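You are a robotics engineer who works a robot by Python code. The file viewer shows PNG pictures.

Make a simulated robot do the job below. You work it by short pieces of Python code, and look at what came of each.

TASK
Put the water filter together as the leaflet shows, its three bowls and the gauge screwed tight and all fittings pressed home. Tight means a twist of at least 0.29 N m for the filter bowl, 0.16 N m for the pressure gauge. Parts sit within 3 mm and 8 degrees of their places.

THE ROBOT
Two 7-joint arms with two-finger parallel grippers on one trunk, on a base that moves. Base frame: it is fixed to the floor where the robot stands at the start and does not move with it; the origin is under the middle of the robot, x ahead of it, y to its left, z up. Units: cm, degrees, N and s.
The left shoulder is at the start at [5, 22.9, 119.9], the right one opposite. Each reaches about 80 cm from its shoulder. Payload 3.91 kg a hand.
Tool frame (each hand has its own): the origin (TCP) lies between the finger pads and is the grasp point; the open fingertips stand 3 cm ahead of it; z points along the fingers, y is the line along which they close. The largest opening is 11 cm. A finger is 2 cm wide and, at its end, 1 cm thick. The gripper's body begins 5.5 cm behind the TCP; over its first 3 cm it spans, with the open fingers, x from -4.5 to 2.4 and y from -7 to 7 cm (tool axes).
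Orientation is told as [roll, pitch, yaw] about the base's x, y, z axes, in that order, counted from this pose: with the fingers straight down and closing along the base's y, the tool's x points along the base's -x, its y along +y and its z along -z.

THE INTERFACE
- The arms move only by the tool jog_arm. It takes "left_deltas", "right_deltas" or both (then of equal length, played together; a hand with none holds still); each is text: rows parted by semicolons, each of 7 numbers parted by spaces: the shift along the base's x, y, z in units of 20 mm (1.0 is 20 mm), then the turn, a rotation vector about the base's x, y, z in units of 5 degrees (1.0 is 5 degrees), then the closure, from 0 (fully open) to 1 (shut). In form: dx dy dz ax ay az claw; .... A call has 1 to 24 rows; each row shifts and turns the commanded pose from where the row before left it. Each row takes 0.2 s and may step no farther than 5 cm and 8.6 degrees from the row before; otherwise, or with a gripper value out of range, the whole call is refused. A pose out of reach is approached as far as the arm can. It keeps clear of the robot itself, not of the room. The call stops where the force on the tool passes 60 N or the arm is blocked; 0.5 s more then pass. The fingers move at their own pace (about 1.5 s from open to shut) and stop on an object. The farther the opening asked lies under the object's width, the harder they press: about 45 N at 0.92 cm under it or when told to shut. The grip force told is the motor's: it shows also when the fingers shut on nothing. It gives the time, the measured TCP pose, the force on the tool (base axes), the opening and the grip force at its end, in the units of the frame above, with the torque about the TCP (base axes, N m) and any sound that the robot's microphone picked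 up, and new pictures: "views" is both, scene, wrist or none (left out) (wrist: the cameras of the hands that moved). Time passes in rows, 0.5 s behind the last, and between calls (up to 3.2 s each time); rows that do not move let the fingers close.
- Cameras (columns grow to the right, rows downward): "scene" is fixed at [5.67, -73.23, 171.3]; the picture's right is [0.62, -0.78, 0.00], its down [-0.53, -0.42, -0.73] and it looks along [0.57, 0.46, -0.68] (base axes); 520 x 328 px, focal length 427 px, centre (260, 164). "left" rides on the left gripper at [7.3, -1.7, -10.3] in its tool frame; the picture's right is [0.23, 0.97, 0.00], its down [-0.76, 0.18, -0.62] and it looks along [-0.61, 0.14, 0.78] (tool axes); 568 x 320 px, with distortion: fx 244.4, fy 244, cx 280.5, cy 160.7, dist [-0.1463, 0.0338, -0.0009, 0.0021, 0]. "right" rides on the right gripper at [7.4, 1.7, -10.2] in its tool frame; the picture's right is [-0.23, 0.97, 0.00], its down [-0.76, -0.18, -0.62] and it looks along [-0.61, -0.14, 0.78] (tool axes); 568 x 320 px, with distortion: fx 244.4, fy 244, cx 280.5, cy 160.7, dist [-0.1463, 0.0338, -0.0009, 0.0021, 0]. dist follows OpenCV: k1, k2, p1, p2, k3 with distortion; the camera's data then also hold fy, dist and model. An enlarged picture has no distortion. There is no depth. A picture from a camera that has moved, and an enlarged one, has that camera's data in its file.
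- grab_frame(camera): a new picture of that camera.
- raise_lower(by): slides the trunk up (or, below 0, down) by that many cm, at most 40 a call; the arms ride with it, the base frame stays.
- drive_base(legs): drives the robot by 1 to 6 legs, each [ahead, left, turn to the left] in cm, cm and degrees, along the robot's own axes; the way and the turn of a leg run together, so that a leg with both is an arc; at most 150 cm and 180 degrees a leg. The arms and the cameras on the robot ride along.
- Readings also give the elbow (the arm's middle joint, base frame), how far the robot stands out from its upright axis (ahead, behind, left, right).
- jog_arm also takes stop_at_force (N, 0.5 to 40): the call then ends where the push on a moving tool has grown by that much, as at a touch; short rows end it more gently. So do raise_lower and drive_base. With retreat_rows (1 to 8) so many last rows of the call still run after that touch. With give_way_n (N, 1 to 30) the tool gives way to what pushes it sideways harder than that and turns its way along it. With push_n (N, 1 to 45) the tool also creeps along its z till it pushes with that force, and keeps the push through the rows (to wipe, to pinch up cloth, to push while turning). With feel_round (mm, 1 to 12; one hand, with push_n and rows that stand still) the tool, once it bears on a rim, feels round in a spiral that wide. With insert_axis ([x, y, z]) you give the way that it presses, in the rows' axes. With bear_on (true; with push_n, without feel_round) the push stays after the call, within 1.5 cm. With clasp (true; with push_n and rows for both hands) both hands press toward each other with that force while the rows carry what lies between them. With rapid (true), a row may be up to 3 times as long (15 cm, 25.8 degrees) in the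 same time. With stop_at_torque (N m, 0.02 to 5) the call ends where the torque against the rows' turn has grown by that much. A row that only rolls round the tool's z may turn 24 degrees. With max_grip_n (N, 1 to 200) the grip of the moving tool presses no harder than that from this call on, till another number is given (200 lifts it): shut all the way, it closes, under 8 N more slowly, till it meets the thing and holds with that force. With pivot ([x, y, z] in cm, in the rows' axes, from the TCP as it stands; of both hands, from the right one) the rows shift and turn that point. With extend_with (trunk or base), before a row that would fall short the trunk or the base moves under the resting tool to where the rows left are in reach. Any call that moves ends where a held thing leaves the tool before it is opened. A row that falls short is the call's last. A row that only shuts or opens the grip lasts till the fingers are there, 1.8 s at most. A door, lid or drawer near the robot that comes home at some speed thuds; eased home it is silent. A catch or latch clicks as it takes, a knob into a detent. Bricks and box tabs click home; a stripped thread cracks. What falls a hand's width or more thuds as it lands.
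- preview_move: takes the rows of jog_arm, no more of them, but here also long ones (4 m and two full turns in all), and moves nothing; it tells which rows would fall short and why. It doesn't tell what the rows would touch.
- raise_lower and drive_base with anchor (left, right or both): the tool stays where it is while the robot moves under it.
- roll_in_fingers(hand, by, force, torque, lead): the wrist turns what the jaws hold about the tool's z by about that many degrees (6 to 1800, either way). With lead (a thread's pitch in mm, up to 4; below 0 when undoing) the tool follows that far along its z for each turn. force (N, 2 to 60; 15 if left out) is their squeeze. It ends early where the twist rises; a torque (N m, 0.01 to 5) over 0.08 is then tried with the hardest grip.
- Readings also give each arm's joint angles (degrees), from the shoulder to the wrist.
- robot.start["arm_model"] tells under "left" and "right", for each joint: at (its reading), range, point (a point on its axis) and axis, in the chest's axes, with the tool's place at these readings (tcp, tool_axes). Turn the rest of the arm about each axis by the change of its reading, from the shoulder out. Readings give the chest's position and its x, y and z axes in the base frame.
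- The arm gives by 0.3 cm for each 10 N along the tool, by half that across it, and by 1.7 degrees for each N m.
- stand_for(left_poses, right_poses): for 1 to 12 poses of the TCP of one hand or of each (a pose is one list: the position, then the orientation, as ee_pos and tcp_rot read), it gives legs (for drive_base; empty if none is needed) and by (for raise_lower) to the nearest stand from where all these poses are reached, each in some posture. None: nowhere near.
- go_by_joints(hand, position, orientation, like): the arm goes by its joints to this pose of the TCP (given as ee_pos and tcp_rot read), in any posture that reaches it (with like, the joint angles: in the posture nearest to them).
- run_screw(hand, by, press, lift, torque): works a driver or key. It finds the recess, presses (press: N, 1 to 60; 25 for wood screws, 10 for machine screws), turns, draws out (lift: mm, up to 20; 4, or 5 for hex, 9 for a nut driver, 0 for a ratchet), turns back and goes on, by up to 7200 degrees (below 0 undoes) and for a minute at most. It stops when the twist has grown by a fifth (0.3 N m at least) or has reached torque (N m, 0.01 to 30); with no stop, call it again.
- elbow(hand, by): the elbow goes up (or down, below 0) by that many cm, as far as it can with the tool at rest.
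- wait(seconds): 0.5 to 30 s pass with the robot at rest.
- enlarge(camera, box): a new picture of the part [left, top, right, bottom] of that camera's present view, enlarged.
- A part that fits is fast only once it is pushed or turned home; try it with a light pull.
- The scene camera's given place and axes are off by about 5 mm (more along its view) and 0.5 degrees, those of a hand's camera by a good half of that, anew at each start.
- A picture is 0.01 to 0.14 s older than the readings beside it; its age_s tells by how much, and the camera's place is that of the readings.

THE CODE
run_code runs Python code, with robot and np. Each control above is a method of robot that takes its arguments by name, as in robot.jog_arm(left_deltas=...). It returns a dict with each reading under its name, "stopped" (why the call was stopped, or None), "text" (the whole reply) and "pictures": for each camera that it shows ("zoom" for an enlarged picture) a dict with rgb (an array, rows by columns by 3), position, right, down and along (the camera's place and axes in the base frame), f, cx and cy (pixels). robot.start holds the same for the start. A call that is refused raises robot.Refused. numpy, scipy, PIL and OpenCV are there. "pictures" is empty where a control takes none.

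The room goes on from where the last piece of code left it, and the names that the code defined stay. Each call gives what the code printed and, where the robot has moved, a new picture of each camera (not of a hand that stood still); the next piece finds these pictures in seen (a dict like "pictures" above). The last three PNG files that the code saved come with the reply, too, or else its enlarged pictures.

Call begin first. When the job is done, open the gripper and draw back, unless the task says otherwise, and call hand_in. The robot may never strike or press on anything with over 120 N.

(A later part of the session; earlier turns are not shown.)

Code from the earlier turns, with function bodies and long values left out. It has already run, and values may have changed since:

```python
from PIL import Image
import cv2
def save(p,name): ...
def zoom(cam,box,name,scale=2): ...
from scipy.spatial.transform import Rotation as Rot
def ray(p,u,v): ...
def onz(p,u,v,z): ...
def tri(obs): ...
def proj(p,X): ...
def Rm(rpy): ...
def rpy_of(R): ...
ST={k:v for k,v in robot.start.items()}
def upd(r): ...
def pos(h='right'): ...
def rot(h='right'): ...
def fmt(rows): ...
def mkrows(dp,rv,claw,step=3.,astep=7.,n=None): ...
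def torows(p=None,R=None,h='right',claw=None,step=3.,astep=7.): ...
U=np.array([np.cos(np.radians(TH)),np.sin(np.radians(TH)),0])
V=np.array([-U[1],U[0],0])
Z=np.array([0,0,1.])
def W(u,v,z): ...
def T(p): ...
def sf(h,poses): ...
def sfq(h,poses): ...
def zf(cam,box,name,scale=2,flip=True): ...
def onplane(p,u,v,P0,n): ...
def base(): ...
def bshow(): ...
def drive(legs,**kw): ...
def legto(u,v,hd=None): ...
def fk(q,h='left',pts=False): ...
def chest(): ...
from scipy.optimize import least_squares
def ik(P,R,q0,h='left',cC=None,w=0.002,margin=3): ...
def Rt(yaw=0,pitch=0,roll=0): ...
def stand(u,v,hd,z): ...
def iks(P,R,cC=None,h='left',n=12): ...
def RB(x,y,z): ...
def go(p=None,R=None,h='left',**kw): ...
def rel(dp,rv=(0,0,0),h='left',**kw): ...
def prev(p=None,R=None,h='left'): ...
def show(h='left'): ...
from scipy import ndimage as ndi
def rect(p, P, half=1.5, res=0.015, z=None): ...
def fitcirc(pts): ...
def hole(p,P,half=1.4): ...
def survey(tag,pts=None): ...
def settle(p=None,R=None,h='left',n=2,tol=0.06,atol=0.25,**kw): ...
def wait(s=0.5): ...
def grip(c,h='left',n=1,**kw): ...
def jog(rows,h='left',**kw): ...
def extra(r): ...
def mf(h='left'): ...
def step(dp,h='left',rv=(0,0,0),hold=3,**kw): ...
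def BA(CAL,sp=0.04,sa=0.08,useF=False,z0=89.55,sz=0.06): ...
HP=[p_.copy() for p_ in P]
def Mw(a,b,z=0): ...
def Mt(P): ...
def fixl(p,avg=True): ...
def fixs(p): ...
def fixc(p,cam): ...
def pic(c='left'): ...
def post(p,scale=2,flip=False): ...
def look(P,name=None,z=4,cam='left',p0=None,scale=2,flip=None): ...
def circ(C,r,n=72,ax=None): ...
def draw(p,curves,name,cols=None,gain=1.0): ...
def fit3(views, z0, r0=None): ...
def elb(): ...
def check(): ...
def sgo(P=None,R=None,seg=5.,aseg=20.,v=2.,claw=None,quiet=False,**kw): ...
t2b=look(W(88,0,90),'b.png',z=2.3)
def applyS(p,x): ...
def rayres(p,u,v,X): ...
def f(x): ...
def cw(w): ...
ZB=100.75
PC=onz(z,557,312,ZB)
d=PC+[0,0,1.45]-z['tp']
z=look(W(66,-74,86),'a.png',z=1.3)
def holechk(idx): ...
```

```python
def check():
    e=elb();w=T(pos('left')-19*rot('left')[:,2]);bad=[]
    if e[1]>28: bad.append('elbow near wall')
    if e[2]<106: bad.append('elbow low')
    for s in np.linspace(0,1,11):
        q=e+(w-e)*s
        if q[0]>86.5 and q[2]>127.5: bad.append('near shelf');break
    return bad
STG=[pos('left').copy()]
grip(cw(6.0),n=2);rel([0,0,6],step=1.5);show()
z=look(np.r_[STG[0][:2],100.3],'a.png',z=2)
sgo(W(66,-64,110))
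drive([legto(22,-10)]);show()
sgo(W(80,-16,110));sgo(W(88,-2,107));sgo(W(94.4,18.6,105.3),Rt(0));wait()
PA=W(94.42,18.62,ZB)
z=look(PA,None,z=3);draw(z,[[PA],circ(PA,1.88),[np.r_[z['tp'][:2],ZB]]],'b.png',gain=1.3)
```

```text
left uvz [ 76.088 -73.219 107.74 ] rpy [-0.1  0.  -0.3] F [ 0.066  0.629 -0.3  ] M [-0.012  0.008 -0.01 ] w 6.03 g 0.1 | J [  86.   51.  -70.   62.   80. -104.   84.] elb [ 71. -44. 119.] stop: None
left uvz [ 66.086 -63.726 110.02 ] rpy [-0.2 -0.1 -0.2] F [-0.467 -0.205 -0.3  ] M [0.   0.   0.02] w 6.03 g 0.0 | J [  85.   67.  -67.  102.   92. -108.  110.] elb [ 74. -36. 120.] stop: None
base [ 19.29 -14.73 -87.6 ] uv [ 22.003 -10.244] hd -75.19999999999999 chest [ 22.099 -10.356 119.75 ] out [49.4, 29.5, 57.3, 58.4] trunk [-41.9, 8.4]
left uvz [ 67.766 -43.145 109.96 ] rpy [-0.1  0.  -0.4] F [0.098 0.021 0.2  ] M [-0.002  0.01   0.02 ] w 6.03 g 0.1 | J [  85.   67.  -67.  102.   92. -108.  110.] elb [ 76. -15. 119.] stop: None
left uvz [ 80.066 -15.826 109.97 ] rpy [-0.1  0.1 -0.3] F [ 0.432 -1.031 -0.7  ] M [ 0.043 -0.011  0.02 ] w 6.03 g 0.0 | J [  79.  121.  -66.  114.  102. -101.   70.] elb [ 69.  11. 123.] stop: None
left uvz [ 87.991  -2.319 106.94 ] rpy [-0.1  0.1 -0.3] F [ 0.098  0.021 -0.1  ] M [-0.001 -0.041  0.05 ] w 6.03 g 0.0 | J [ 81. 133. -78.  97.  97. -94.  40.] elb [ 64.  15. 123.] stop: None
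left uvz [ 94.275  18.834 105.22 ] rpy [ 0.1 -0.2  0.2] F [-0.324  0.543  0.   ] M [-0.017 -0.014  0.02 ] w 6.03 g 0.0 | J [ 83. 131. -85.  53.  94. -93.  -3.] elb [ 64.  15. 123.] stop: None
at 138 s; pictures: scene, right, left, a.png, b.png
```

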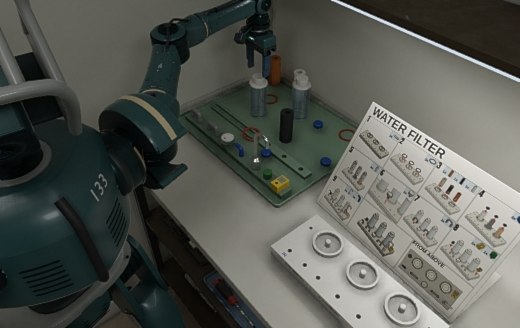

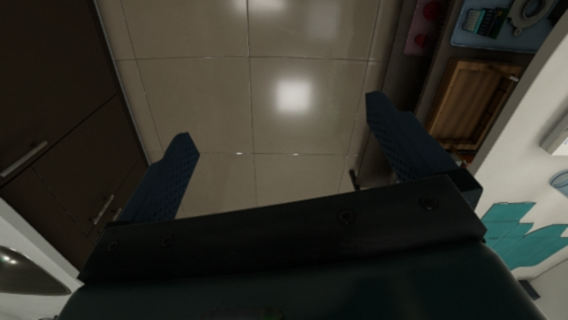

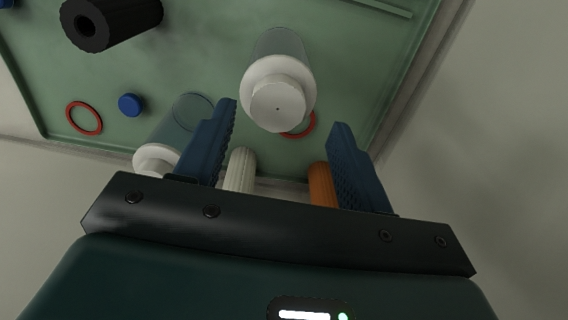

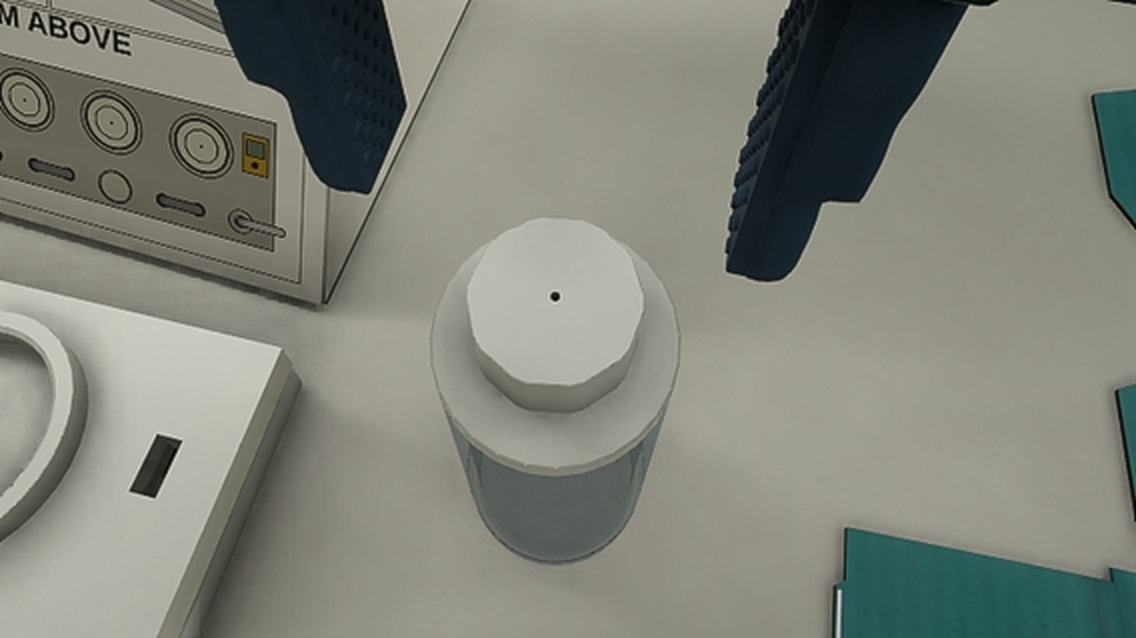

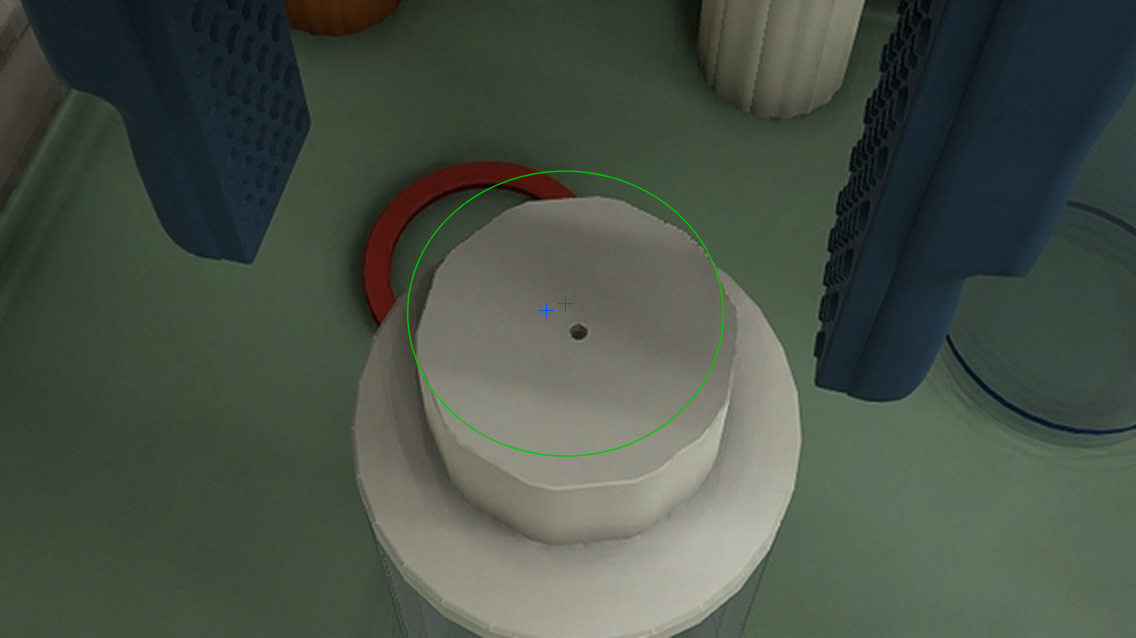

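```python
def dot(z,P,half=1.0):
    img,X=rect(z,P,half);g=ndi.gaussian_filter(img.astype(float).mean(2),2);bg=ndi.median_filter(g[::4,::4],15);bg=cv2.resize(bg,g.shape[::-1])
    d=bg-g;i=np.unravel_index(np.argmax(d),d.shape);m=ndi.label(d>d.max()*.5)[0];m=m==m[i]
    return X[m].mean(0),d.max(),m.sum()*.015**2
PA,c_,a_=dot(z,PA);print(T(PA),c_,a_,T(onz(z,578,331,ZB)))
rel(PA+[0,0,1.5]-z['tp'],step=1.0,stop_at_force=6);show()
assert not ST['stopped']
grip(1.0,n=2,max_grip_n=25);show()
assert 3.4<ST['left_width']<3.9
rel([0,0,5],step=1.0);show()
sgo(W(85,11,107.2));sgo(W(85,-13,107.2));sgo(W(73,-17,111));sgo(W(63,-40,111))
drive([legto(20.5,-31)]);show()
sgo(W(66,-73.5,111));sgo(W(66,-73.5,102.8),Rt(0))
r=rel([0,0,-2],n=20,stop_at_force=3);show()
Image.new('RGB',(8,8)).save('a.png')
```

```text
[ 94.081  18.382 100.75 ] 52.393597673344864 0.024075 [ 94.097  18.391 100.75 ]
left uvz [ 94.143  18.364 102.37 ] rpy [ 0.2 -0.2  0.2] F [ 0.336 -0.131 -0.5  ] M [ 0.016 -0.027  0.   ] w 6.03 g 0.0 | J [ 86. 132. -89.  55.  93. -90.  -1.] elb [ 64.  15. 121.] stop: None
left uvz [ 94.135  18.352 102.39 ] rpy [ 0.2 -0.2  0.2] F [0.024 0.824 0.2  ] M [-0.02  -0.004 -0.04 ] w 3.71 g 21.7 | J [ 86. 132. -89.  55.  93. -90.  -1.] elb [ 64.  15. 121.] stop: None
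left uvz [ 94.019  18.46  107.35 ] rpy [ 0.2 -0.2  0.2] F [ 0.738  0.367 -1.1  ] M [-0.043  0.011  0.01 ] w 3.71 g 21.7 | J [ 80. 132. -81.  54.  94. -95.  -2.] elb [ 64.  15. 124.] stop: None
left uvz [ 85.168  10.893 107.38 ] rpy [ 0.2 -0.2  0.2] F [ 1.051 -0.588 -2.1  ] M [-0.007 -0.063  0.   ] w 3.71 g 21.6 | J [  94.  147.  -77.   93.   87. -105.   21.] elb [ 57.  19. 119.] stop: None
left uvz [ 85.293 -13.008 107.11 ] rpy [ 0.3 -0.2  0.3] F [ 0.121  0.846 -0.8  ] M [-0.01  -0.002  0.01 ] w 3.71 g 22.2 | J [ 84. 121. -76. 105.  95. -98.  60.] elb [ 68.  11. 122.] stop: None
left uvz [ 72.502 -16.906 111.1  ] rpy [ 0.2 -0.3  0.2] F [ 0.24  0.77 -0.7 ] M [ 0.039  0.009 -0.01 ] w 3.71 g 21.5 | J [ 76. 124. -60. 129. 108. -99.  84.] elb [ 67.  12. 125.] stop: None
left uvz [ 63.143 -40.004 110.89 ] rpy [ 0.2 -0.2  0.2] F [ 0.096 -0.9   -0.8  ] M [ 0.014 -0.017  0.02 ] w 3.71 g 21.9 | J [  80.   68.  -60.  114.   95. -111.  122.] elb [ 76. -15. 119.] stop: None
base [ 13.77 -34.54 -87.6 ] uv [ 20.866 -30.777] hd -75.19999999999999 chest [ 20.702 -30.824 120.24 ] out [45.2, 29.5, 57.8, 58.4] trunk [-42.2, 8.1]
left uvz [ 62.002 -60.426 110.89 ] rpy [ 0.2 -0.1  0.4] F [ 0.357 -0.229 -0.7  ] M [-0.037 -0.018  0.05 ] w 3.71 g 21.6 | J [  80.   68.  -60.  114.   95. -111.  122.] elb [ 75. -35. 119.] stop: None
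left uvz [ 65.797 -73.496 111.34 ] rpy [ 0.2 -0.1  0.4] F [ 0.805  0.996 -0.9  ] M [ 0.035  0.028 -0.01 ] w 3.71 g 21.8 | J [  93.   49.  -75.   78.   88. -107.  105.] elb [ 71. -45. 121.] stop: None
left uvz [ 66.083 -73.494 102.44 ] rpy [ 0.2 -0.3 -0.1] F [ 0.693 -0.359 -0.1  ] M [0.003 0.031 0.02 ] w 3.71 g 21.6 | J [ 82.  51. -77.  82.  84. -97. 104.] elb [ 72. -44. 118.] stop: None
  >> stopped in row 9 (left hand): the force on the tool changed by as much as was asked; the commanded pose now lies on the row's line, as far along as the tool got
STOPPED: stopped in row 9 (left hand): the force on the tool changed by as much as was asked; the commanded pose now lies on the row's line, as far along as the tool got
left uvz [ 66.146 -73.408 101.97 ] rpy [ 0.2 -0.4 -0.1] F [ 0.703 -0.869  0.5  ] M [ 0.048 -0.03  -0.02 ] w 3.71 g 22.1 | J [ 82.  51. -77.  82.  84. -96. 104.] elb [ 72. -44. 118.] stop: stopped in row 9 (left hand): the force on the tool changed by as much as was asked; the commanded pose now lies on the row's line, as far along as the tool got
at 168 s; pictures: scene, right, left, a.png
```

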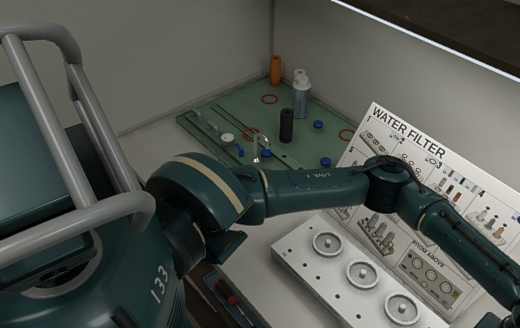

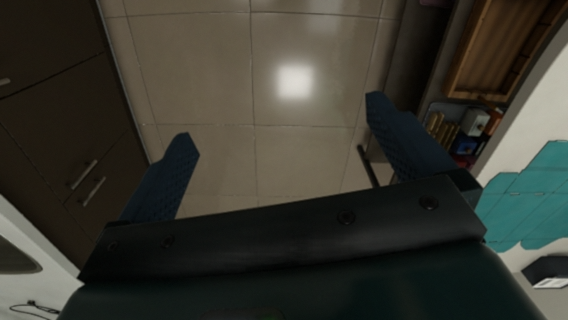

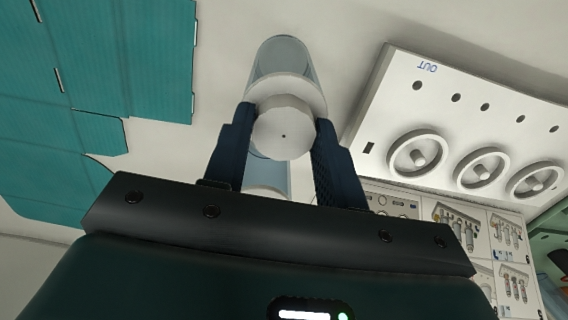

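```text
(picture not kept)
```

```python
STG.append(pos('left').copy())
grip(cw(6.0),n=2);rel([0,0,6],step=1.5);show()
sgo(W(64,-62,110))
drive([legto(22,-4)]);show()
sgo(W(80,-14,110));sgo(W(90,-2,107));sgo(W(103.8,8.9,105.3),Rt(0));wait()
PB=W(103.9,8.95,ZB)
z=look(PB,None,z=3);PB,c_,a_=dot(z,PB);print(T(PB),c_,a_);draw(z,[[PB],circ(PB,1.88),[np.r_[z['tp'][:2],ZB]]],'b.png',gain=1.3)
```

```text
left uvz [ 66.08  -73.433 107.83 ] rpy [ 0.2 -0.3 -0.1] F [-0.164 -0.65   0.1  ] M [-0.017 -0.014 -0.02 ] w 6.02 g 0.0 | J [  87.   50.  -74.   80.   86. -104.  105.] elb [ 72. -45. 120.] stop: None
left uvz [ 63.962 -61.889 110.23 ] rpy [ 0.1 -0.4 -0.1] F [ 0.053 -0.705 -0.5  ] M [ 0.002 -0.01   0.04 ] w 6.02 g 0.0 | J [  85.   68.  -68.  109.   94. -107.  116.] elb [ 75. -35. 120.] stop: None
base [ 20.95  -8.17 -87.8 ] uv [22.216 -3.481] hd -75.39999999999999 chest [ 21.719  -3.784 120.95 ] out [47.0, 29.5, 57.8, 58.5] trunk [-42.9, 7.4]
left uvz [ 64.768 -35.009 110.04 ] rpy [ 0.1 -0.3 -0.5] F [-0.272 -0.162 -0.7  ] M [0.001 0.041 0.   ] w 6.02 g 0.0 | J [  85.   69.  -68.  110.   94. -106.  116.] elb [ 76.  -8. 121.] stop: None
left uvz [ 79.975 -13.737 110.09 ] rpy [ 0.1 -0.2 -0.5] F [0.598 0.541 0.6  ] M [-0.005 -0.022  0.03 ] w 6.02 g 0.0 | J [  83.  112.  -68.  112.   98. -103.   76.] elb [ 71.  14. 122.] stop: None
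left uvz [ 89.925  -2.13  106.85 ] rpy [-0.  -0.2 -0.5] F [ 0.01 -0.51 -0.5 ] M [0.045 0.03  0.   ] w 6.02 g 0.1 | J [ 84. 122. -78.  92.  94. -97.  46.] elb [ 68.  18. 122.] stop: None
left uvz [103.889   8.917 105.46 ] rpy [-0.2  0.   0. ] F [ 0.91  -0.414  0.   ] M [ 0.023  0.036 -0.03 ] w 6.02 g 0.0 | J [ 79. 101. -70.  29.  83. -96.   3.] elb [ 74.   8. 121.] stop: None
[103.942   9.172 100.75 ] 66.0330610333265 0.025425
at 190 s; pictures: scene, right, left, b.png
```

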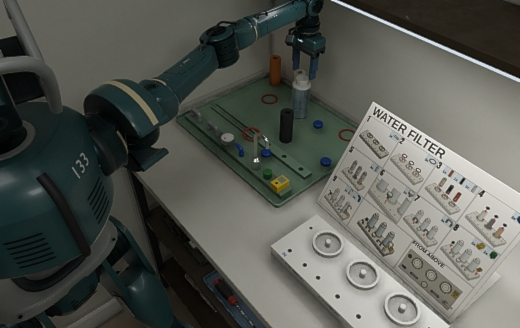

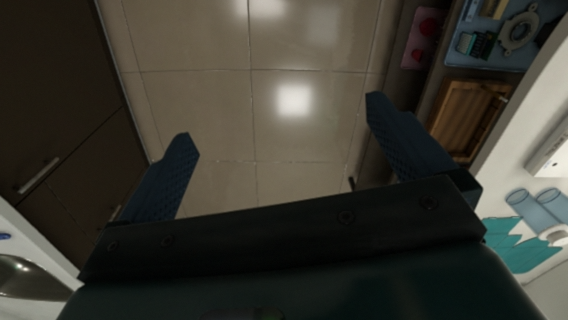

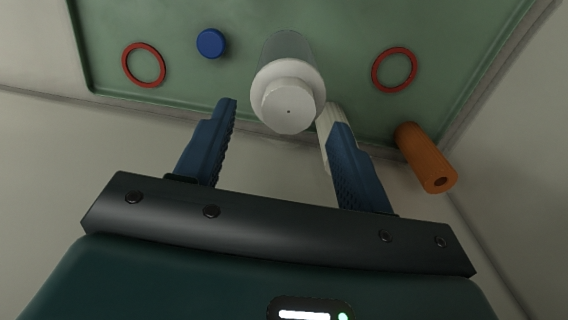

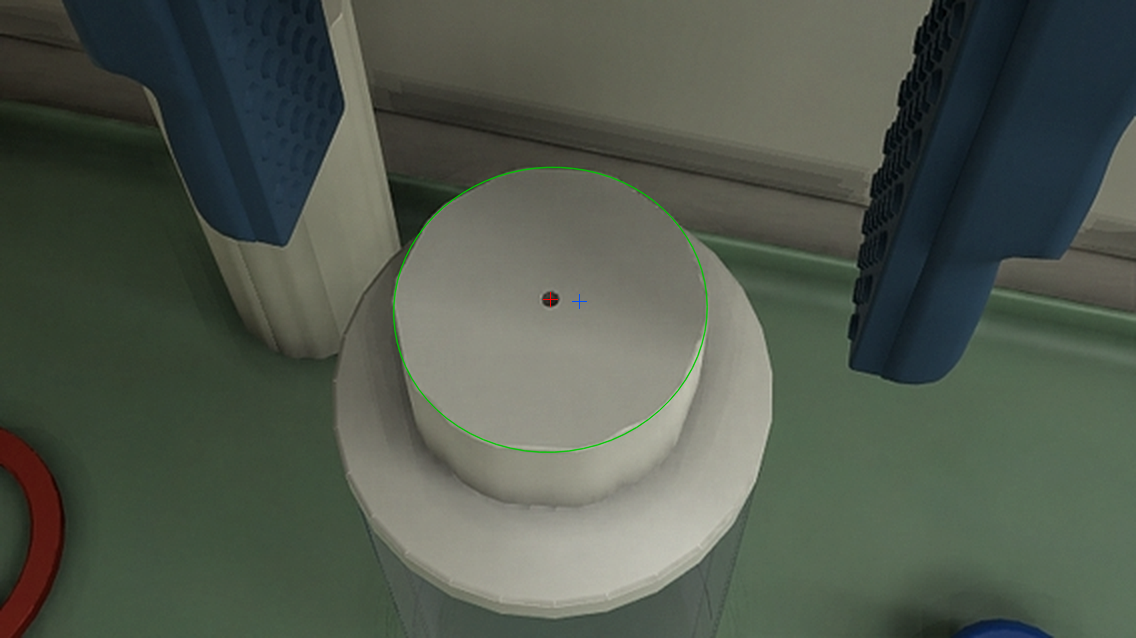

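```python
p0=pic()
print('ring1',T(onz(p0,394,68.5,86.7)),'ring3',T(onz(p0,144,65,86.7)),'orange',T(onz(p0,440.5,181,96.9)),'capB',T(onz(p0,210,45,88.5)),'corner',T(onz(p0,441,152,86)),'back',T(onz(p0,150,109,86)),'left',T(onz(p0,520,55,86)))
rel(PB+[0,0,1.5]-z['tp'],step=1.0,stop_at_force=6);show()
assert not ST['stopped']
grip(1.0,n=2,max_grip_n=25);show()
assert 3.4<ST['left_width']<3.9
rel([0,0,4.8],step=1.0);show()
sgo(W(102,-4,107));sgo(W(85,-13,107.2));sgo(W(73,-17,111));sgo(W(63,-36,111))
drive([legto(20.5,-31)]);show()
sgo(W(57,-63,111));sgo(W(57,-73.5,111));sgo(W(57,-73.5,103),Rt(0))
r=rel([0,0,-2.2],n=20,stop_at_force=3);show()
Image.new('RGB',(8,8)).save('a.png')
```

```text
ring1 [102.168  22.273  86.7  ] ring3 [108.283  -7.821  86.7  ] orange [110.168  28.569  96.9  ] capB [103.975   0.733  88.5  ] corner [112.359  36.86   86.   ] back [114.861  -7.87   86.   ] left [95.941 38.305 86.   ]
left uvz [103.875   9.211 102.02 ] rpy [-0.1 -0.2  0. ] F [-0.824  0.024  1.1  ] M [ 0.012 -0.008  0.01 ] w 6.02 g 0.1 | J [ 84. 102. -84.  31.  91. -91.   4.] elb [ 74.   9. 121.] stop: None
left uvz [103.877   9.201 102.02 ] rpy [-0.1 -0.2  0. ] F [-0.553  0.186  0.8  ] M [ 0.046 -0.021  0.   ] w 3.61 g 21.6 | J [ 84. 102. -84.  31.  91. -91.   4.] elb [ 74.   9. 121.] stop: None
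left uvz [103.852   9.083 106.83 ] rpy [-0.1 -0.2  0. ] F [ 0.369  0.184 -1.1  ] M [0.02  0.004 0.01 ] w 3.61 g 21.6 | J [ 76. 101. -64.  28.  80. -98.   3.] elb [ 74.   8. 122.] stop: None
left uvz [102.252  -4.221 107.02 ] rpy [ 0.  -0.2  0. ] F [ 0.25  0.26 -0.9 ] M [ 0.014 -0.017  0.03 ] w 3.61 g 21.0 | J [  78.   98.  -66.   48.   83. -100.   26.] elb [ 75.   7. 121.] stop: None
left uvz [ 84.816 -12.703 107.22 ] rpy [-0.1 -0.2  0. ] F [-0.174 -0.141 -0.7  ] M [-0.036  0.023  0.   ] w 3.61 g 21.6 | J [ 77. 112. -70. 102.  96. -97.  67.] elb [ 72.  14. 122.] stop: None
left uvz [ 73.113 -16.894 111.23 ] rpy [-0.1 -0.2  0. ] F [ 0.715 -0.457 -0.5  ] M [ 0.001  0.041 -0.02 ] w 3.61 g 21.6 | J [  81.  108.  -62.  123.  103. -105.   93.] elb [ 73.  12. 122.] stop: None
left uvz [ 62.791 -36.211 110.82 ] rpy [-0.1 -0.2  0. ] F [-0.652 -0.758 -1.1  ] M [ 0.012 -0.008  0.02 ] w 3.61 g 21.3 | J [  85.   64.  -65.  108.   94. -110.  120.] elb [ 75. -11. 120.] stop: None
base [ 13.28 -33.99 -87.8 ] uv [ 20.269 -30.345] hd -75.39999999999999 chest [ 20.502 -30.335 119.87 ] out [47.7, 29.5, 56.9, 58.4] trunk [-41.9, 8.4]
left uvz [ 61.426 -62.835 110.84 ] rpy [-0.1 -0.2 -0.1] F [ 0.272  0.162 -1.4  ] M [-0.024  0.015  0.   ] w 3.61 g 21.8 | J [  85.   64.  -65.  108.   94. -110.  120.] elb [ 74. -37. 120.] stop: None
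left uvz [ 56.964 -63.079 110.98 ] rpy [-0.1 -0.2  0. ] F [-0.824  0.024  0.   ] M [ 0.002 -0.01  -0.01 ] w 3.61 g 21.6 | J [  91.   60.  -72.  112.   98. -108.  129.] elb [ 73. -40. 121.] stop: None
left uvz [ 57.144 -73.258 111.07 ] rpy [-0.  -0.2 -0.1] F [ 0.16  -1.193 -1.1  ] M [0.   0.   0.02] w 3.61 g 21.4 | J [  93.   44.  -76.   88.   91. -106.  119.] elb [ 69. -47. 122.] stop: None
left uvz [ 56.872 -73.369 102.81 ] rpy [-0.1 -0.2 -0.1] F [ 0.205 -0.467 -1.   ] M [-0.023 -0.036 -0.01 ] w 3.61 g 21.8 | J [ 85.  46. -80.  91.  86. -96. 120.] elb [ 70. -46. 118.] stop: None
  >> stopped in row 13 (left hand): the force on the tool changed by as much as was asked; the commanded pose now lies on the row's line, as far along as the tool got
STOPPED: stopped in row 13 (left hand): the force on the tool changed by as much as was asked; the commanded pose now lies on the row's line, as far along as the tool got
left uvz [ 56.861 -73.413 101.76 ] rpy [-0.1 -0.1 -0.1] F [-0.455  0.207  0.4  ] M [-0.014  0.017  0.   ] w 3.61 g 21.6 | J [ 84.  46. -80.  90.  85. -96. 119.] elb [ 70. -47. 118.] stop: stopped in row 13 (left hand): the force on the tool changed by as much as was asked; the commanded pose now lies on the row's line, as far along as the tool got
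at 221 s; pictures: scene, right, left, a.png
```

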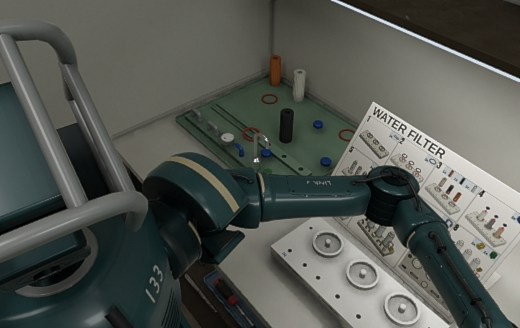

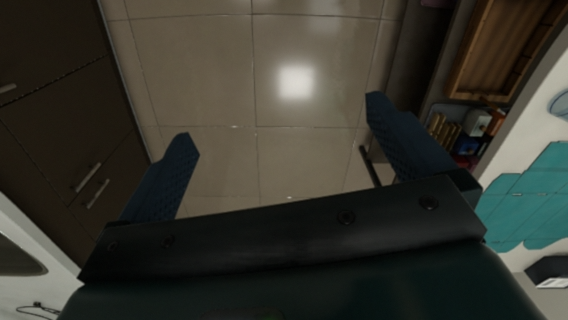

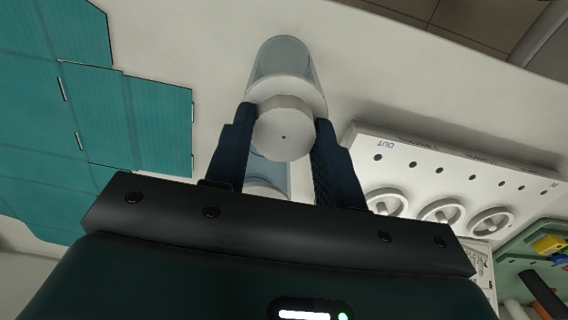

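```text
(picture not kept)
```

```python
STG.append(pos('left').copy())
grip(cw(6.0),n=2);rel([0,0,6],step=1.5);show()
sgo(W(64,-60,110))
drive([legto(20.5,-15)]);sgo(W(68,-36,110));drive([[0,0,13]]);show()
sgo(W(82,-8,108),Rt(0));sgo(W(85.3,10.8,104));sgo(W(85.3,10.8,97),Rt(0),claw=cw(8));wait()
PR=W(85.36,10.8,87.4)
r2a=look(PR,'a.png',z=3.5)
sgo(W(85.3,10.8,92.5),Rt(0));wait()
r2b=look(PR,'b.png',z=3)
```

```text
left uvz [ 56.955 -73.238 107.75 ] rpy [-0.1 -0.1  0. ] F [0.121 0.846 0.9  ] M [-0.002  0.01  -0.02 ] w 6.01 g 0.1 | J [  89.   45.  -76.   89.   89. -103.  119.] elb [ 70. -47. 120.] stop: None
left uvz [ 63.717 -60.171 109.97 ] rpy [-0.1 -0.1 -0.1] F [-0.129  0.586  0.3  ] M [ 0.022 -0.005 -0.01 ] w 6.01 g 0.0 | J [  87.   72.  -71.  112.   95. -106.  116.] elb [ 75. -33. 121.] stop: None
base [ 16.88 -19.24 -88.1 ] uv [ 20.618 -15.166] hd -75.69999999999999 chest [ 20.593 -15.008 120.3  ] out [45.7, 29.5, 58.4, 58.4] trunk [-42.3, 8.0]
left uvz [ 68.056 -36.221 109.97 ] rpy [ 0.  -0.1 -0.3] F [0.848 0.801 0.3  ] M [0.005 0.022 0.01 ] w 6.01 g 0.1 | J [  86.   91.  -68.  121.   99. -105.  106.] elb [ 75.  -8. 121.] stop: None
base [ 16.55 -18.96 -74.8 ] uv [ 20.235 -14.964] hd -62.4 chest [ 20.643 -15.14  120.24 ] out [38.2, 29.5, 60.0, 58.5] trunk [-42.3, 8.0]
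left uvz [ 71.746 -24.925 110.06 ] rpy [ 0.  -0.1 12.9] F [-0.479 -0.617  0.8  ] M [-0.016  0.027 -0.01 ] w 6.01 g 0.0 | J [  86.   91.  -68.  121.   99. -105.  106.] elb [ 71.   4. 121.] stop: None
left uvz [ 81.768  -7.732 107.99 ] rpy [-0.4  0.2  0. ] F [ 0.131  0.336 -0.2  ] M [ 0.017  0.014 -0.02 ] w 6.01 g 0.2 | J [ 84. 117. -74. 108.  96. -99.  54.] elb [ 63.  15. 122.] stop: None
left uvz [ 85.446  10.79  104.   ] rpy [-0.4  0.2  0. ] F [-0.197 -0.965  0.4  ] M [-0.028  0.035  0.   ] w 6.01 g 0.1 | J [ 87. 131. -84.  88.  92. -94.  20.] elb [ 57.  19. 121.] stop: None
left uvz [85.456 10.792 97.12 ] rpy [ 0.2 -0.2 -0.1] F [ 0.293  0.064 -0.2  ] M [ 0.002 -0.01   0.03 ] w 8.04 g 0.1 | J [ 91. 131. -96.  88.  89. -84.  20.] elb [ 57.  19. 119.] stop: None
left uvz [85.088 10.977 92.34 ] rpy [ 0.2 -0.2 -0.1] F [0.479 0.617 0.5  ] M [-0.039 -0.009 -0.02 ] w 8.04 g 0.0 | J [  94.  130. -105.   87.   88.  -77.   20.] elb [ 57.  19. 118.] stop: None
at 245 s; pictures: scene, right, left, a.png, b.png
```

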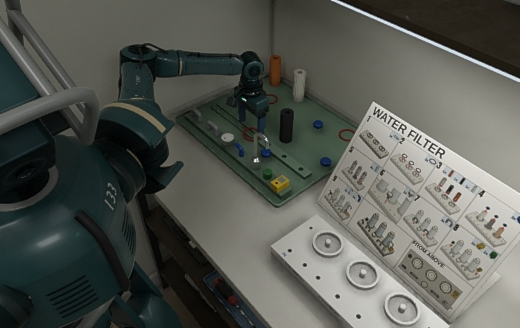

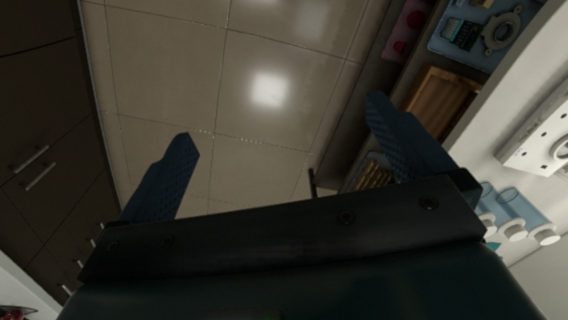

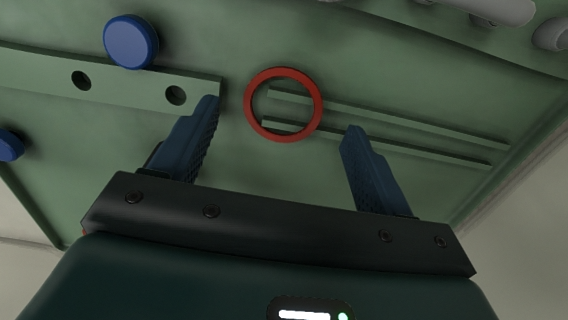

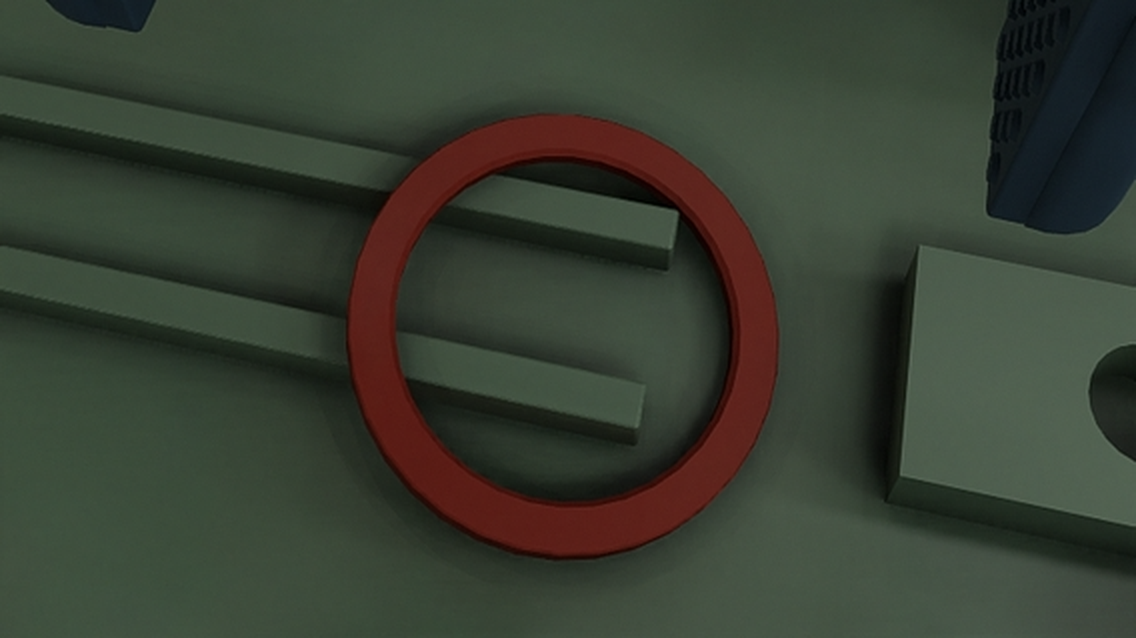

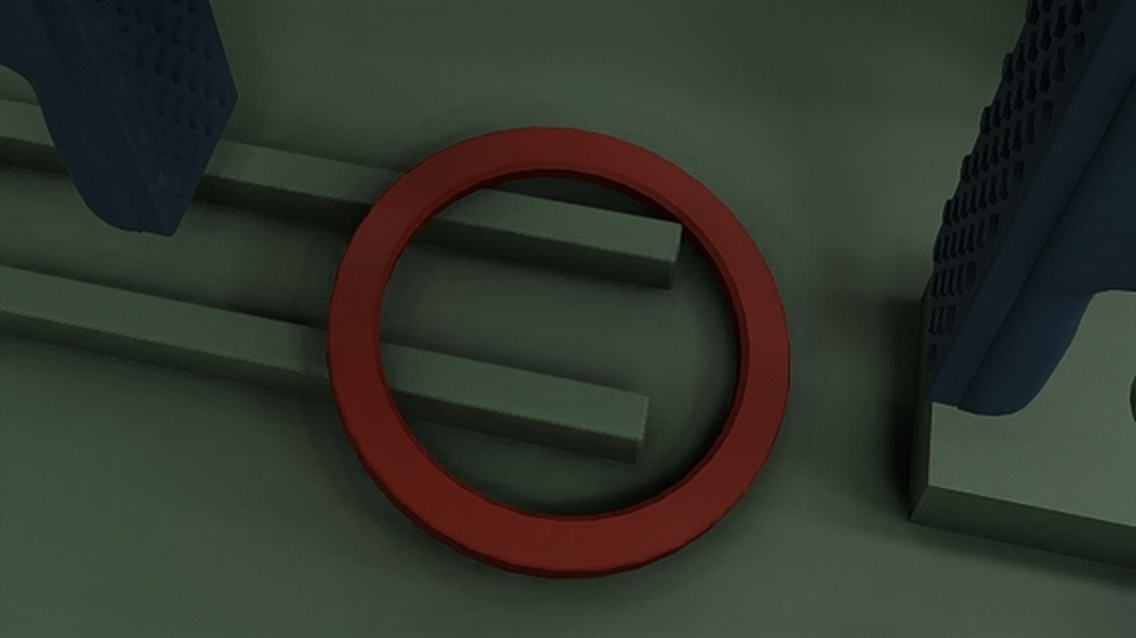

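```python
def redmask(p):
    a=p['rgb'].astype(float);return (a[...,0]>1.7*a[...,1])&(a[...,0]>1.7*a[...,2])&(a[...,0]>25)
def ringpts(p):
    m=ndi.binary_opening(redmask(p),iterations=1);cs,_=cv2.findContours(m.astype(np.uint8),cv2.RETR_LIST,cv2.CHAIN_APPROX_NONE)
    a=p['rgb'].astype(float);pts=np.vstack([c[:,0] for c in cs if len(c)>60]).astype(float)
    H,Wd=m.shape;ok=(pts[:,0]>3)&(pts[:,0]<Wd-4)&(pts[:,1]>3)&(pts[:,1]<H-4)
    return pts[ok][::4]
def rays(p,uv):
    uv=np.array(uv,float);x=(uv[:,0]-p['cx'])/p['f'];y=(uv[:,1]-p['cy'])/p['f']
    return np.array(p['position']),x[:,None]*np.array(p['right'])+y[:,None]*np.array(p['down'])+np.array(p['along'])
def onzN(p,uv,z):
    o,d=rays(p,uv);return o+d*((z-o[2])/d[:,2])[:,None]
def ringfit(ps,P,fixz=False,RR=None):
    # annulus silhouette at mid height; outer and inner radius
    D=[(p,ringpts(p)) for p in ps];P=np.array(P,float)
    def f(x):
        z=P[2] if fixz else x[2];ro,ri=(x[3],x[4]) if RR is None else RR;res=[]
        for p,uv in D:
            r=np.linalg.norm(onzN(p,uv,z)[:,:2]-x[:2],axis=1);res+=list(np.where(np.abs(r-ro)<np.abs(r-ri),r-ro,r-ri))
        return np.r_[res,1e-3*(x[2]-P[2]),1e-3*(x[3]-2.8),1e-3*(x[4]-2.15)]
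    X=np.vstack([onzN(p,uv,P[2]) for p,uv in D]);X=X[np.linalg.norm(X[:,:2]-P[:2],axis=1)<4];c0,_,_=fitcirc(X[:,:2])
    s=least_squares(f,np.r_[c0,P[2],2.8,2.15],loss='cauchy',f_scale=0.04);x=s.x
    return np.r_[x[:2],P[2] if fixz else x[2]],x[3:],np.median(np.abs(s.fun))
C,RR,e=ringfit([r2a,r2b,t2b],PR);print(T(C),RR,e)
for p_ in (r2a,r2b,t2b): c_,rr_,e=ringfit([p_],C,True);print(T(c_),rr_,e)
X,e=tri([(r2a,644,385),(r2b,648,397),(t2b,276,347)]);print('rail top',T(X),e)
X,e=tri([(r2a,637,445),(r2b,638,463)]);print('rail bot',T(X),e)
rel([0,0,3]);sgo(C+[0,0,5.0],Rt(-90));wait()
r2c=look(C,None,z=3);c_,rr_,e=ringfit([r2c],C,True);print(T(c_),rr_,e,T(r2c['tp']))
C2,RR,e=ringfit([r2a,r2b,r2c,t2b],C);print(T(C2),RR,e)
draw(r2c,[circ(c_,rr_[0]),circ(c_,rr_[1]),[c_],[np.r_[r2c['tp'][:2],c_[2]]]],'a.png',gain=1.4)
```

```text
[85.343 10.888 86.77 ] [2.925 2.276] 0.050944942161257334
[85.341 10.881 86.77 ] [2.906 2.27 ] 0.04100116641721918
[85.321 10.879 86.77 ] [2.938 2.285] 0.05933531264295944
[85.403 11.05  86.77 ] [3.075 2.354] 0.07289783005300765
rail top [84.739  9.661 86.878] [0.04, 0.08, 0.12]
rail bot [84.251  9.62  85.826] [0.0, 0.0]
left uvz [85.41  11.048 91.67 ] rpy [ -0.1   0.2 -90. ] F [-0.035 -1.236  0.7  ] M [0.029 0.006 0.04 ] w 8.04 g 0.0 | J [  94.  129. -106.   86.   89.  -76.  -70.] elb [ 57.  19. 118.] stop: None
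[85.173 10.675 86.77 ] [2.816 2.138] 0.06451713926018043 [85.353 11.047 91.68 ]
[85.176 10.824 87.22 ] [2.837 2.21 ] 0.05866133096902737
at 252 s; pictures: scene, left, a.png
```

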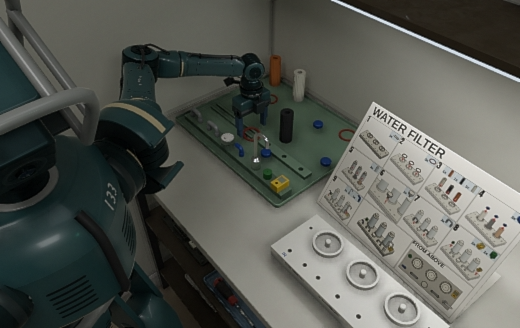

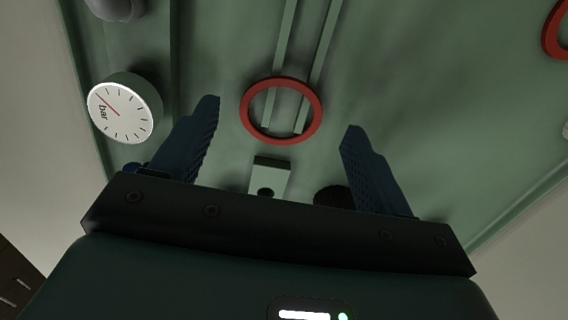

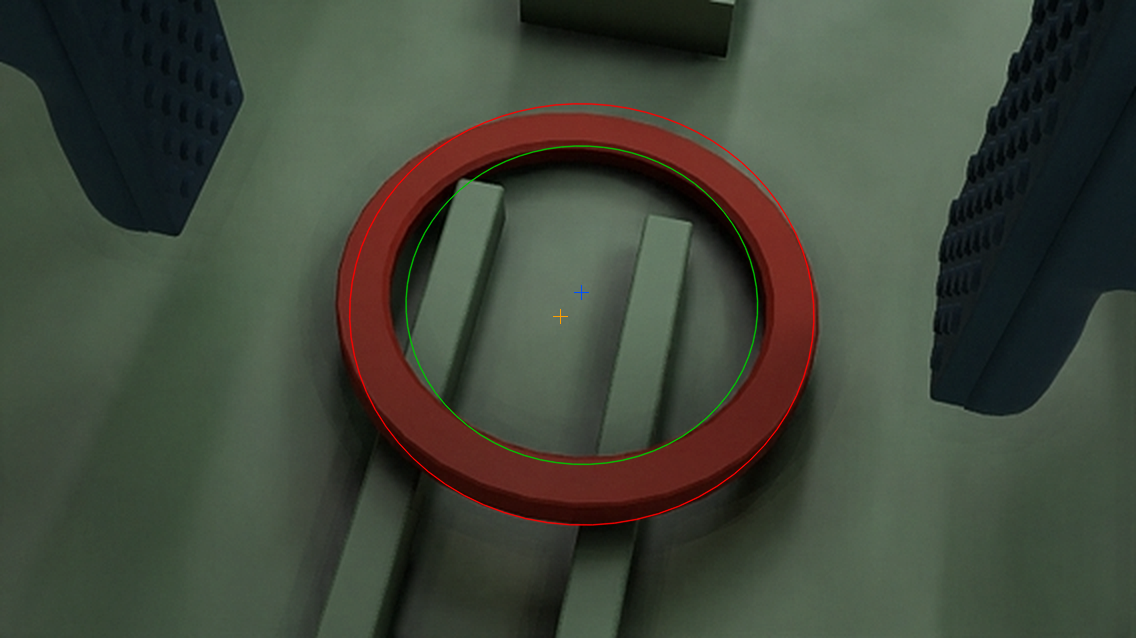

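```python
def ringfit3(ps,P,RR=None,tilt=True,th=0.3):
    D=[(p,ringpts(p)) for p in ps];P=np.array(P,float)
    D=[(p,uv[np.linalg.norm(onzN(p,uv,P[2])[:,:2]-P[:2],axis=1)<4]) for p,uv in D]
    def f(x):
        n=Z+(x[5]*U+x[6]*V if tilt else 0);n=n/np.linalg.norm(n);ro,ri=(x[3],x[4]) if RR is None else RR;res=[]
        for p,uv in D:
            o,d=rays(p,uv);rs=[]
            for s_ in (-th/2,th/2):
                c=x[:3]+s_*n;X=o+d*(((c-o)@n)/(d@n))[:,None];rs.append(np.linalg.norm(X-c,axis=1))
            a=np.minimum(*rs)-ro;b=np.maximum(*rs)-ri
            res+=list(np.where(np.abs(a)<np.abs(b),a,b))
        return np.r_[res,1e-3*(x[2]-P[2]),1e-3*(x[3]-2.8),1e-3*(x[4]-2.2),1e-3*x[5:]]
    s=least_squares(f,np.r_[P,2.8,2.2,0,0],loss='cauchy',f_scale=0.08);s=least_squares(f,s.x,loss='cauchy',f_scale=0.03);x=s.x
    n=Z+(x[5]*U+x[6]*V if tilt else 0)
    return x[:3],x[3:5],n/np.linalg.norm(n),np.median(np.abs(s.fun))
for ps in ([r2a,r2b,r2c,t2b],[r2b,r2c]):
    C,RR,n,e=ringfit3(ps,C2);print(T(C),RR,T(n),e)
def frame(n):
    e1=U-n*(U@n);e1/=np.linalg.norm(e1);return np.array([e1,np.cross(n,e1)]).T
draw(r2c,[circ(C+.15*n,RR[0],ax=frame(n)),circ(C+.15*n,RR[1],ax=frame(n)),[C]],'a.png',gain=1.4)
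```

```text
[85.213 10.812 87.025] [2.834 2.272] [-0.02  -0.165  0.986] 0.02457915633383667
[85.196 10.806 87.009] [2.841 2.272] [-0.019 -0.167  0.986] 0.011404984255103834
at 252 s; pictures: a.png
```

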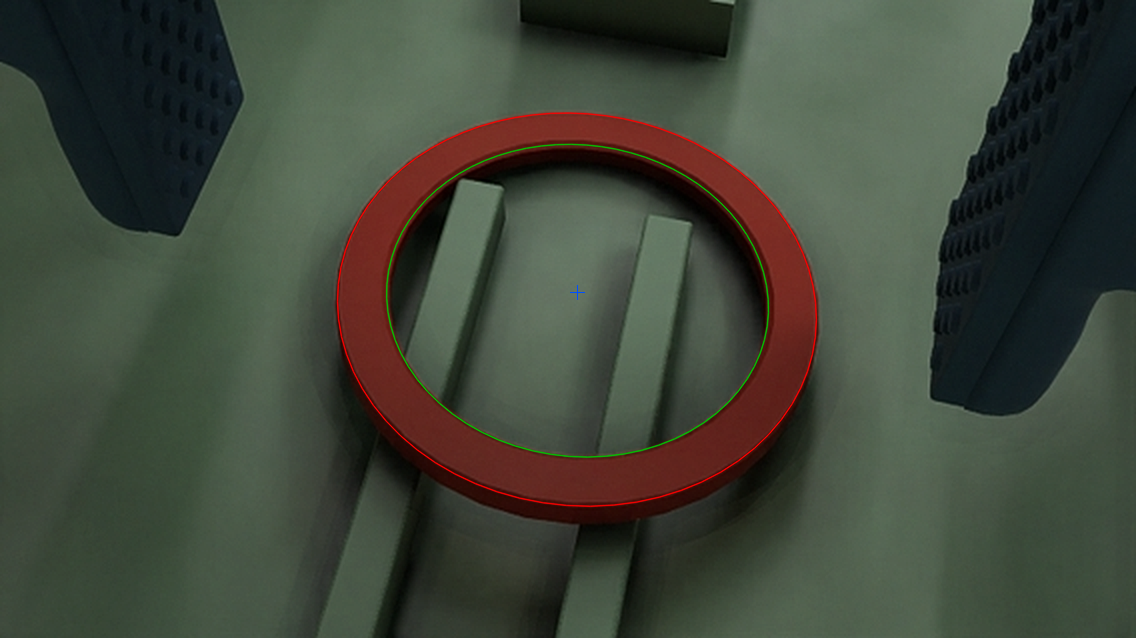

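```python
RING=RR.copy()
c1,_,n1,e=ringfit3([r2c],C,RING);print(T(c1),T(n1),e)
d=np.r_[C[:2]-r2c['tp'][:2],-1.5];rel(d,claw=cw(7.4),step=0.5);show()
r=rel([0,0,-1.5],n=20,stop_at_force=2);
zs_=[pos('left')[2]]
step([0,0,-0.1]);print(mf());zs_.append(pos('left')[2]);z=look(C,None,z=3);print(zs_,z['tp'][2])
c1,_,n1,e=ringfit3([z],C,RING);print(T(c1),T(n1),e,'rel',T(c1-z['tp']))
draw(z,[circ(c1+.15*n1,RING[0],ax=frame(n1)),[c1]],'a.png',gain=1.4)
```

```text
[85.184 10.829 87.052] [-0.023 -0.173  0.985] 0.008905497969142084
left uvz [85.042 10.906 90.12 ] rpy [ -0.2   0.2 -89.9] F [-0.152 -0.238 -0.3  ] M [-0.004  0.02   0.   ] w 7.41 g 0.0 | J [  95.  129. -110.   86.   88.  -74.  -70.] elb [ 57.  18. 117.] stop: None
  >> stopped in row 11 (left hand): the force on the tool changed by as much as was asked; the commanded pose now lies on the row's line, as far along as the tool got
STOPPED: stopped in row 11 (left hand): the force on the tool changed by as much as was asked; the commanded pose now lies on the row's line, as far along as the tool got
[-0.401 -0.272 -0.17 ]
[np.float64(89.32), np.float64(89.32)] 89.33832551817221
[85.205 10.86  86.962] [-0.023 -0.171  0.985] 0.010489165936321987 rel [ 0.152  0.097 -2.377]
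at 257 s; pictures: scene, left, a.png
```

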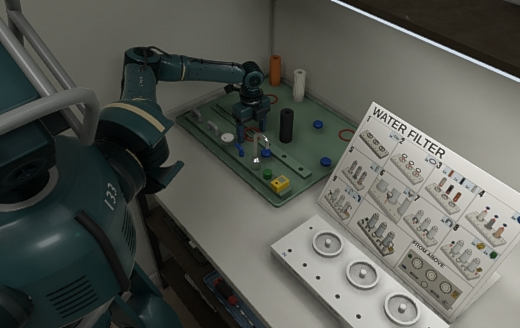

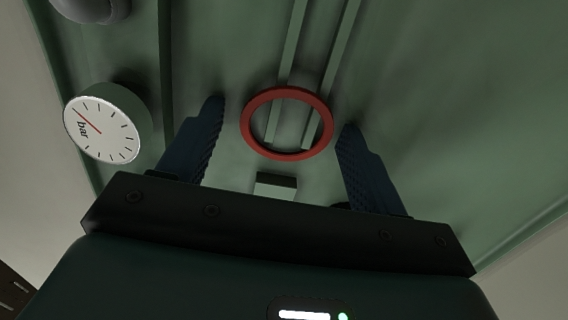

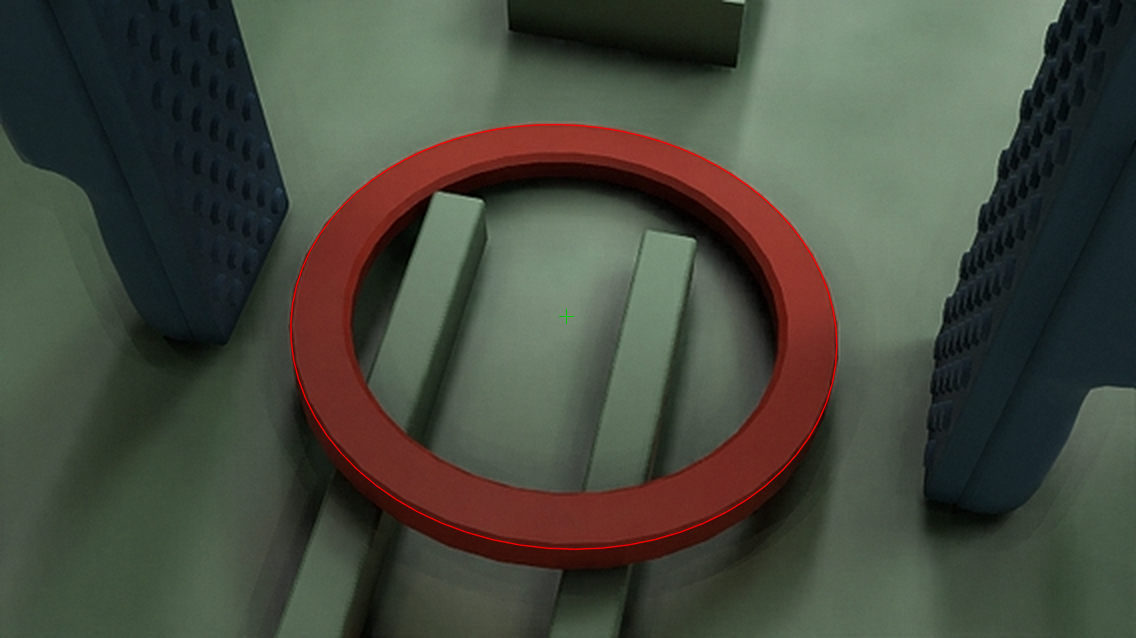

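```python
def moverel(z,P,R=None,**kw):
    rv=np.zeros(3) if R is None else Rot.from_matrix(R@z['tR'].T).as_rotvec(degrees=True)
    return rel(np.array(P)-z['tp'],rv,**kw)
moverel(z,c1+2.72*n1,Rt(-90,9.8),n=6);wait();show()
z=look(C,None,z=3);c1,_,n1,e=ringfit3([z],C,RING);print('tool frame',z['tR'].T@(c1-z['tp']),z['tR'].T@n1)
grip(1.0,n=2,max_grip_n=8);show()
rel(4*n1,step=0.7);wait();show()
z=look(pos('left')+2.7*rot('left')[:,2],None,z=3);c1,_,n1,e=ringfit3([z],z['tp']+2.7*z['tR'][:,2],RING);print('tool frame',z['tR'].T@(c1-z['tp']),z['tR'].T@n1,e)
draw(z,[circ(c1+.15*n1,RING[0],ax=frame(n1)),[c1]],'a.png',gain=1.4)
```

```text
left uvz [85.178 10.332 89.62 ] rpy [ -0.1   9.5 -89.8] F [ 0.119 -0.076 -0.4  ] M [-0.017 -0.014 -0.01 ] w 7.41 g 0.1 | J [  90.  126. -111.   89.   81.  -74.  -61.] elb [ 59.  18. 119.] stop: None
tool frame [0.053 0.114 2.545] [-0.009 -0.023 -1.   ]
left uvz [85.151 10.316 89.63 ] rpy [  0.1   9.8 -90.1] F [-0.598 -0.541  0.8  ] M [-0.018  0.037 -0.03 ] w 5.48 g 9.5 | J [  90.  126. -111.   90.   81.  -74.  -61.] elb [ 59.  18. 119.] stop: None
left uvz [85.229  9.729 93.75 ] rpy [  0.1   9.8 -90.1] F [-0.324  0.543 -0.1  ] M [-0.012  0.008  0.04 ] w 5.48 g 9.2 | J [  87.  127. -102.   92.   82.  -80.  -60.] elb [ 58.  18. 120.] stop: None
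tool frame [-0.147  0.001  2.502] [-0.023  0.024 -1.   ] 0.009681146366225857
at 264 s; pictures: scene, left, a.png
```

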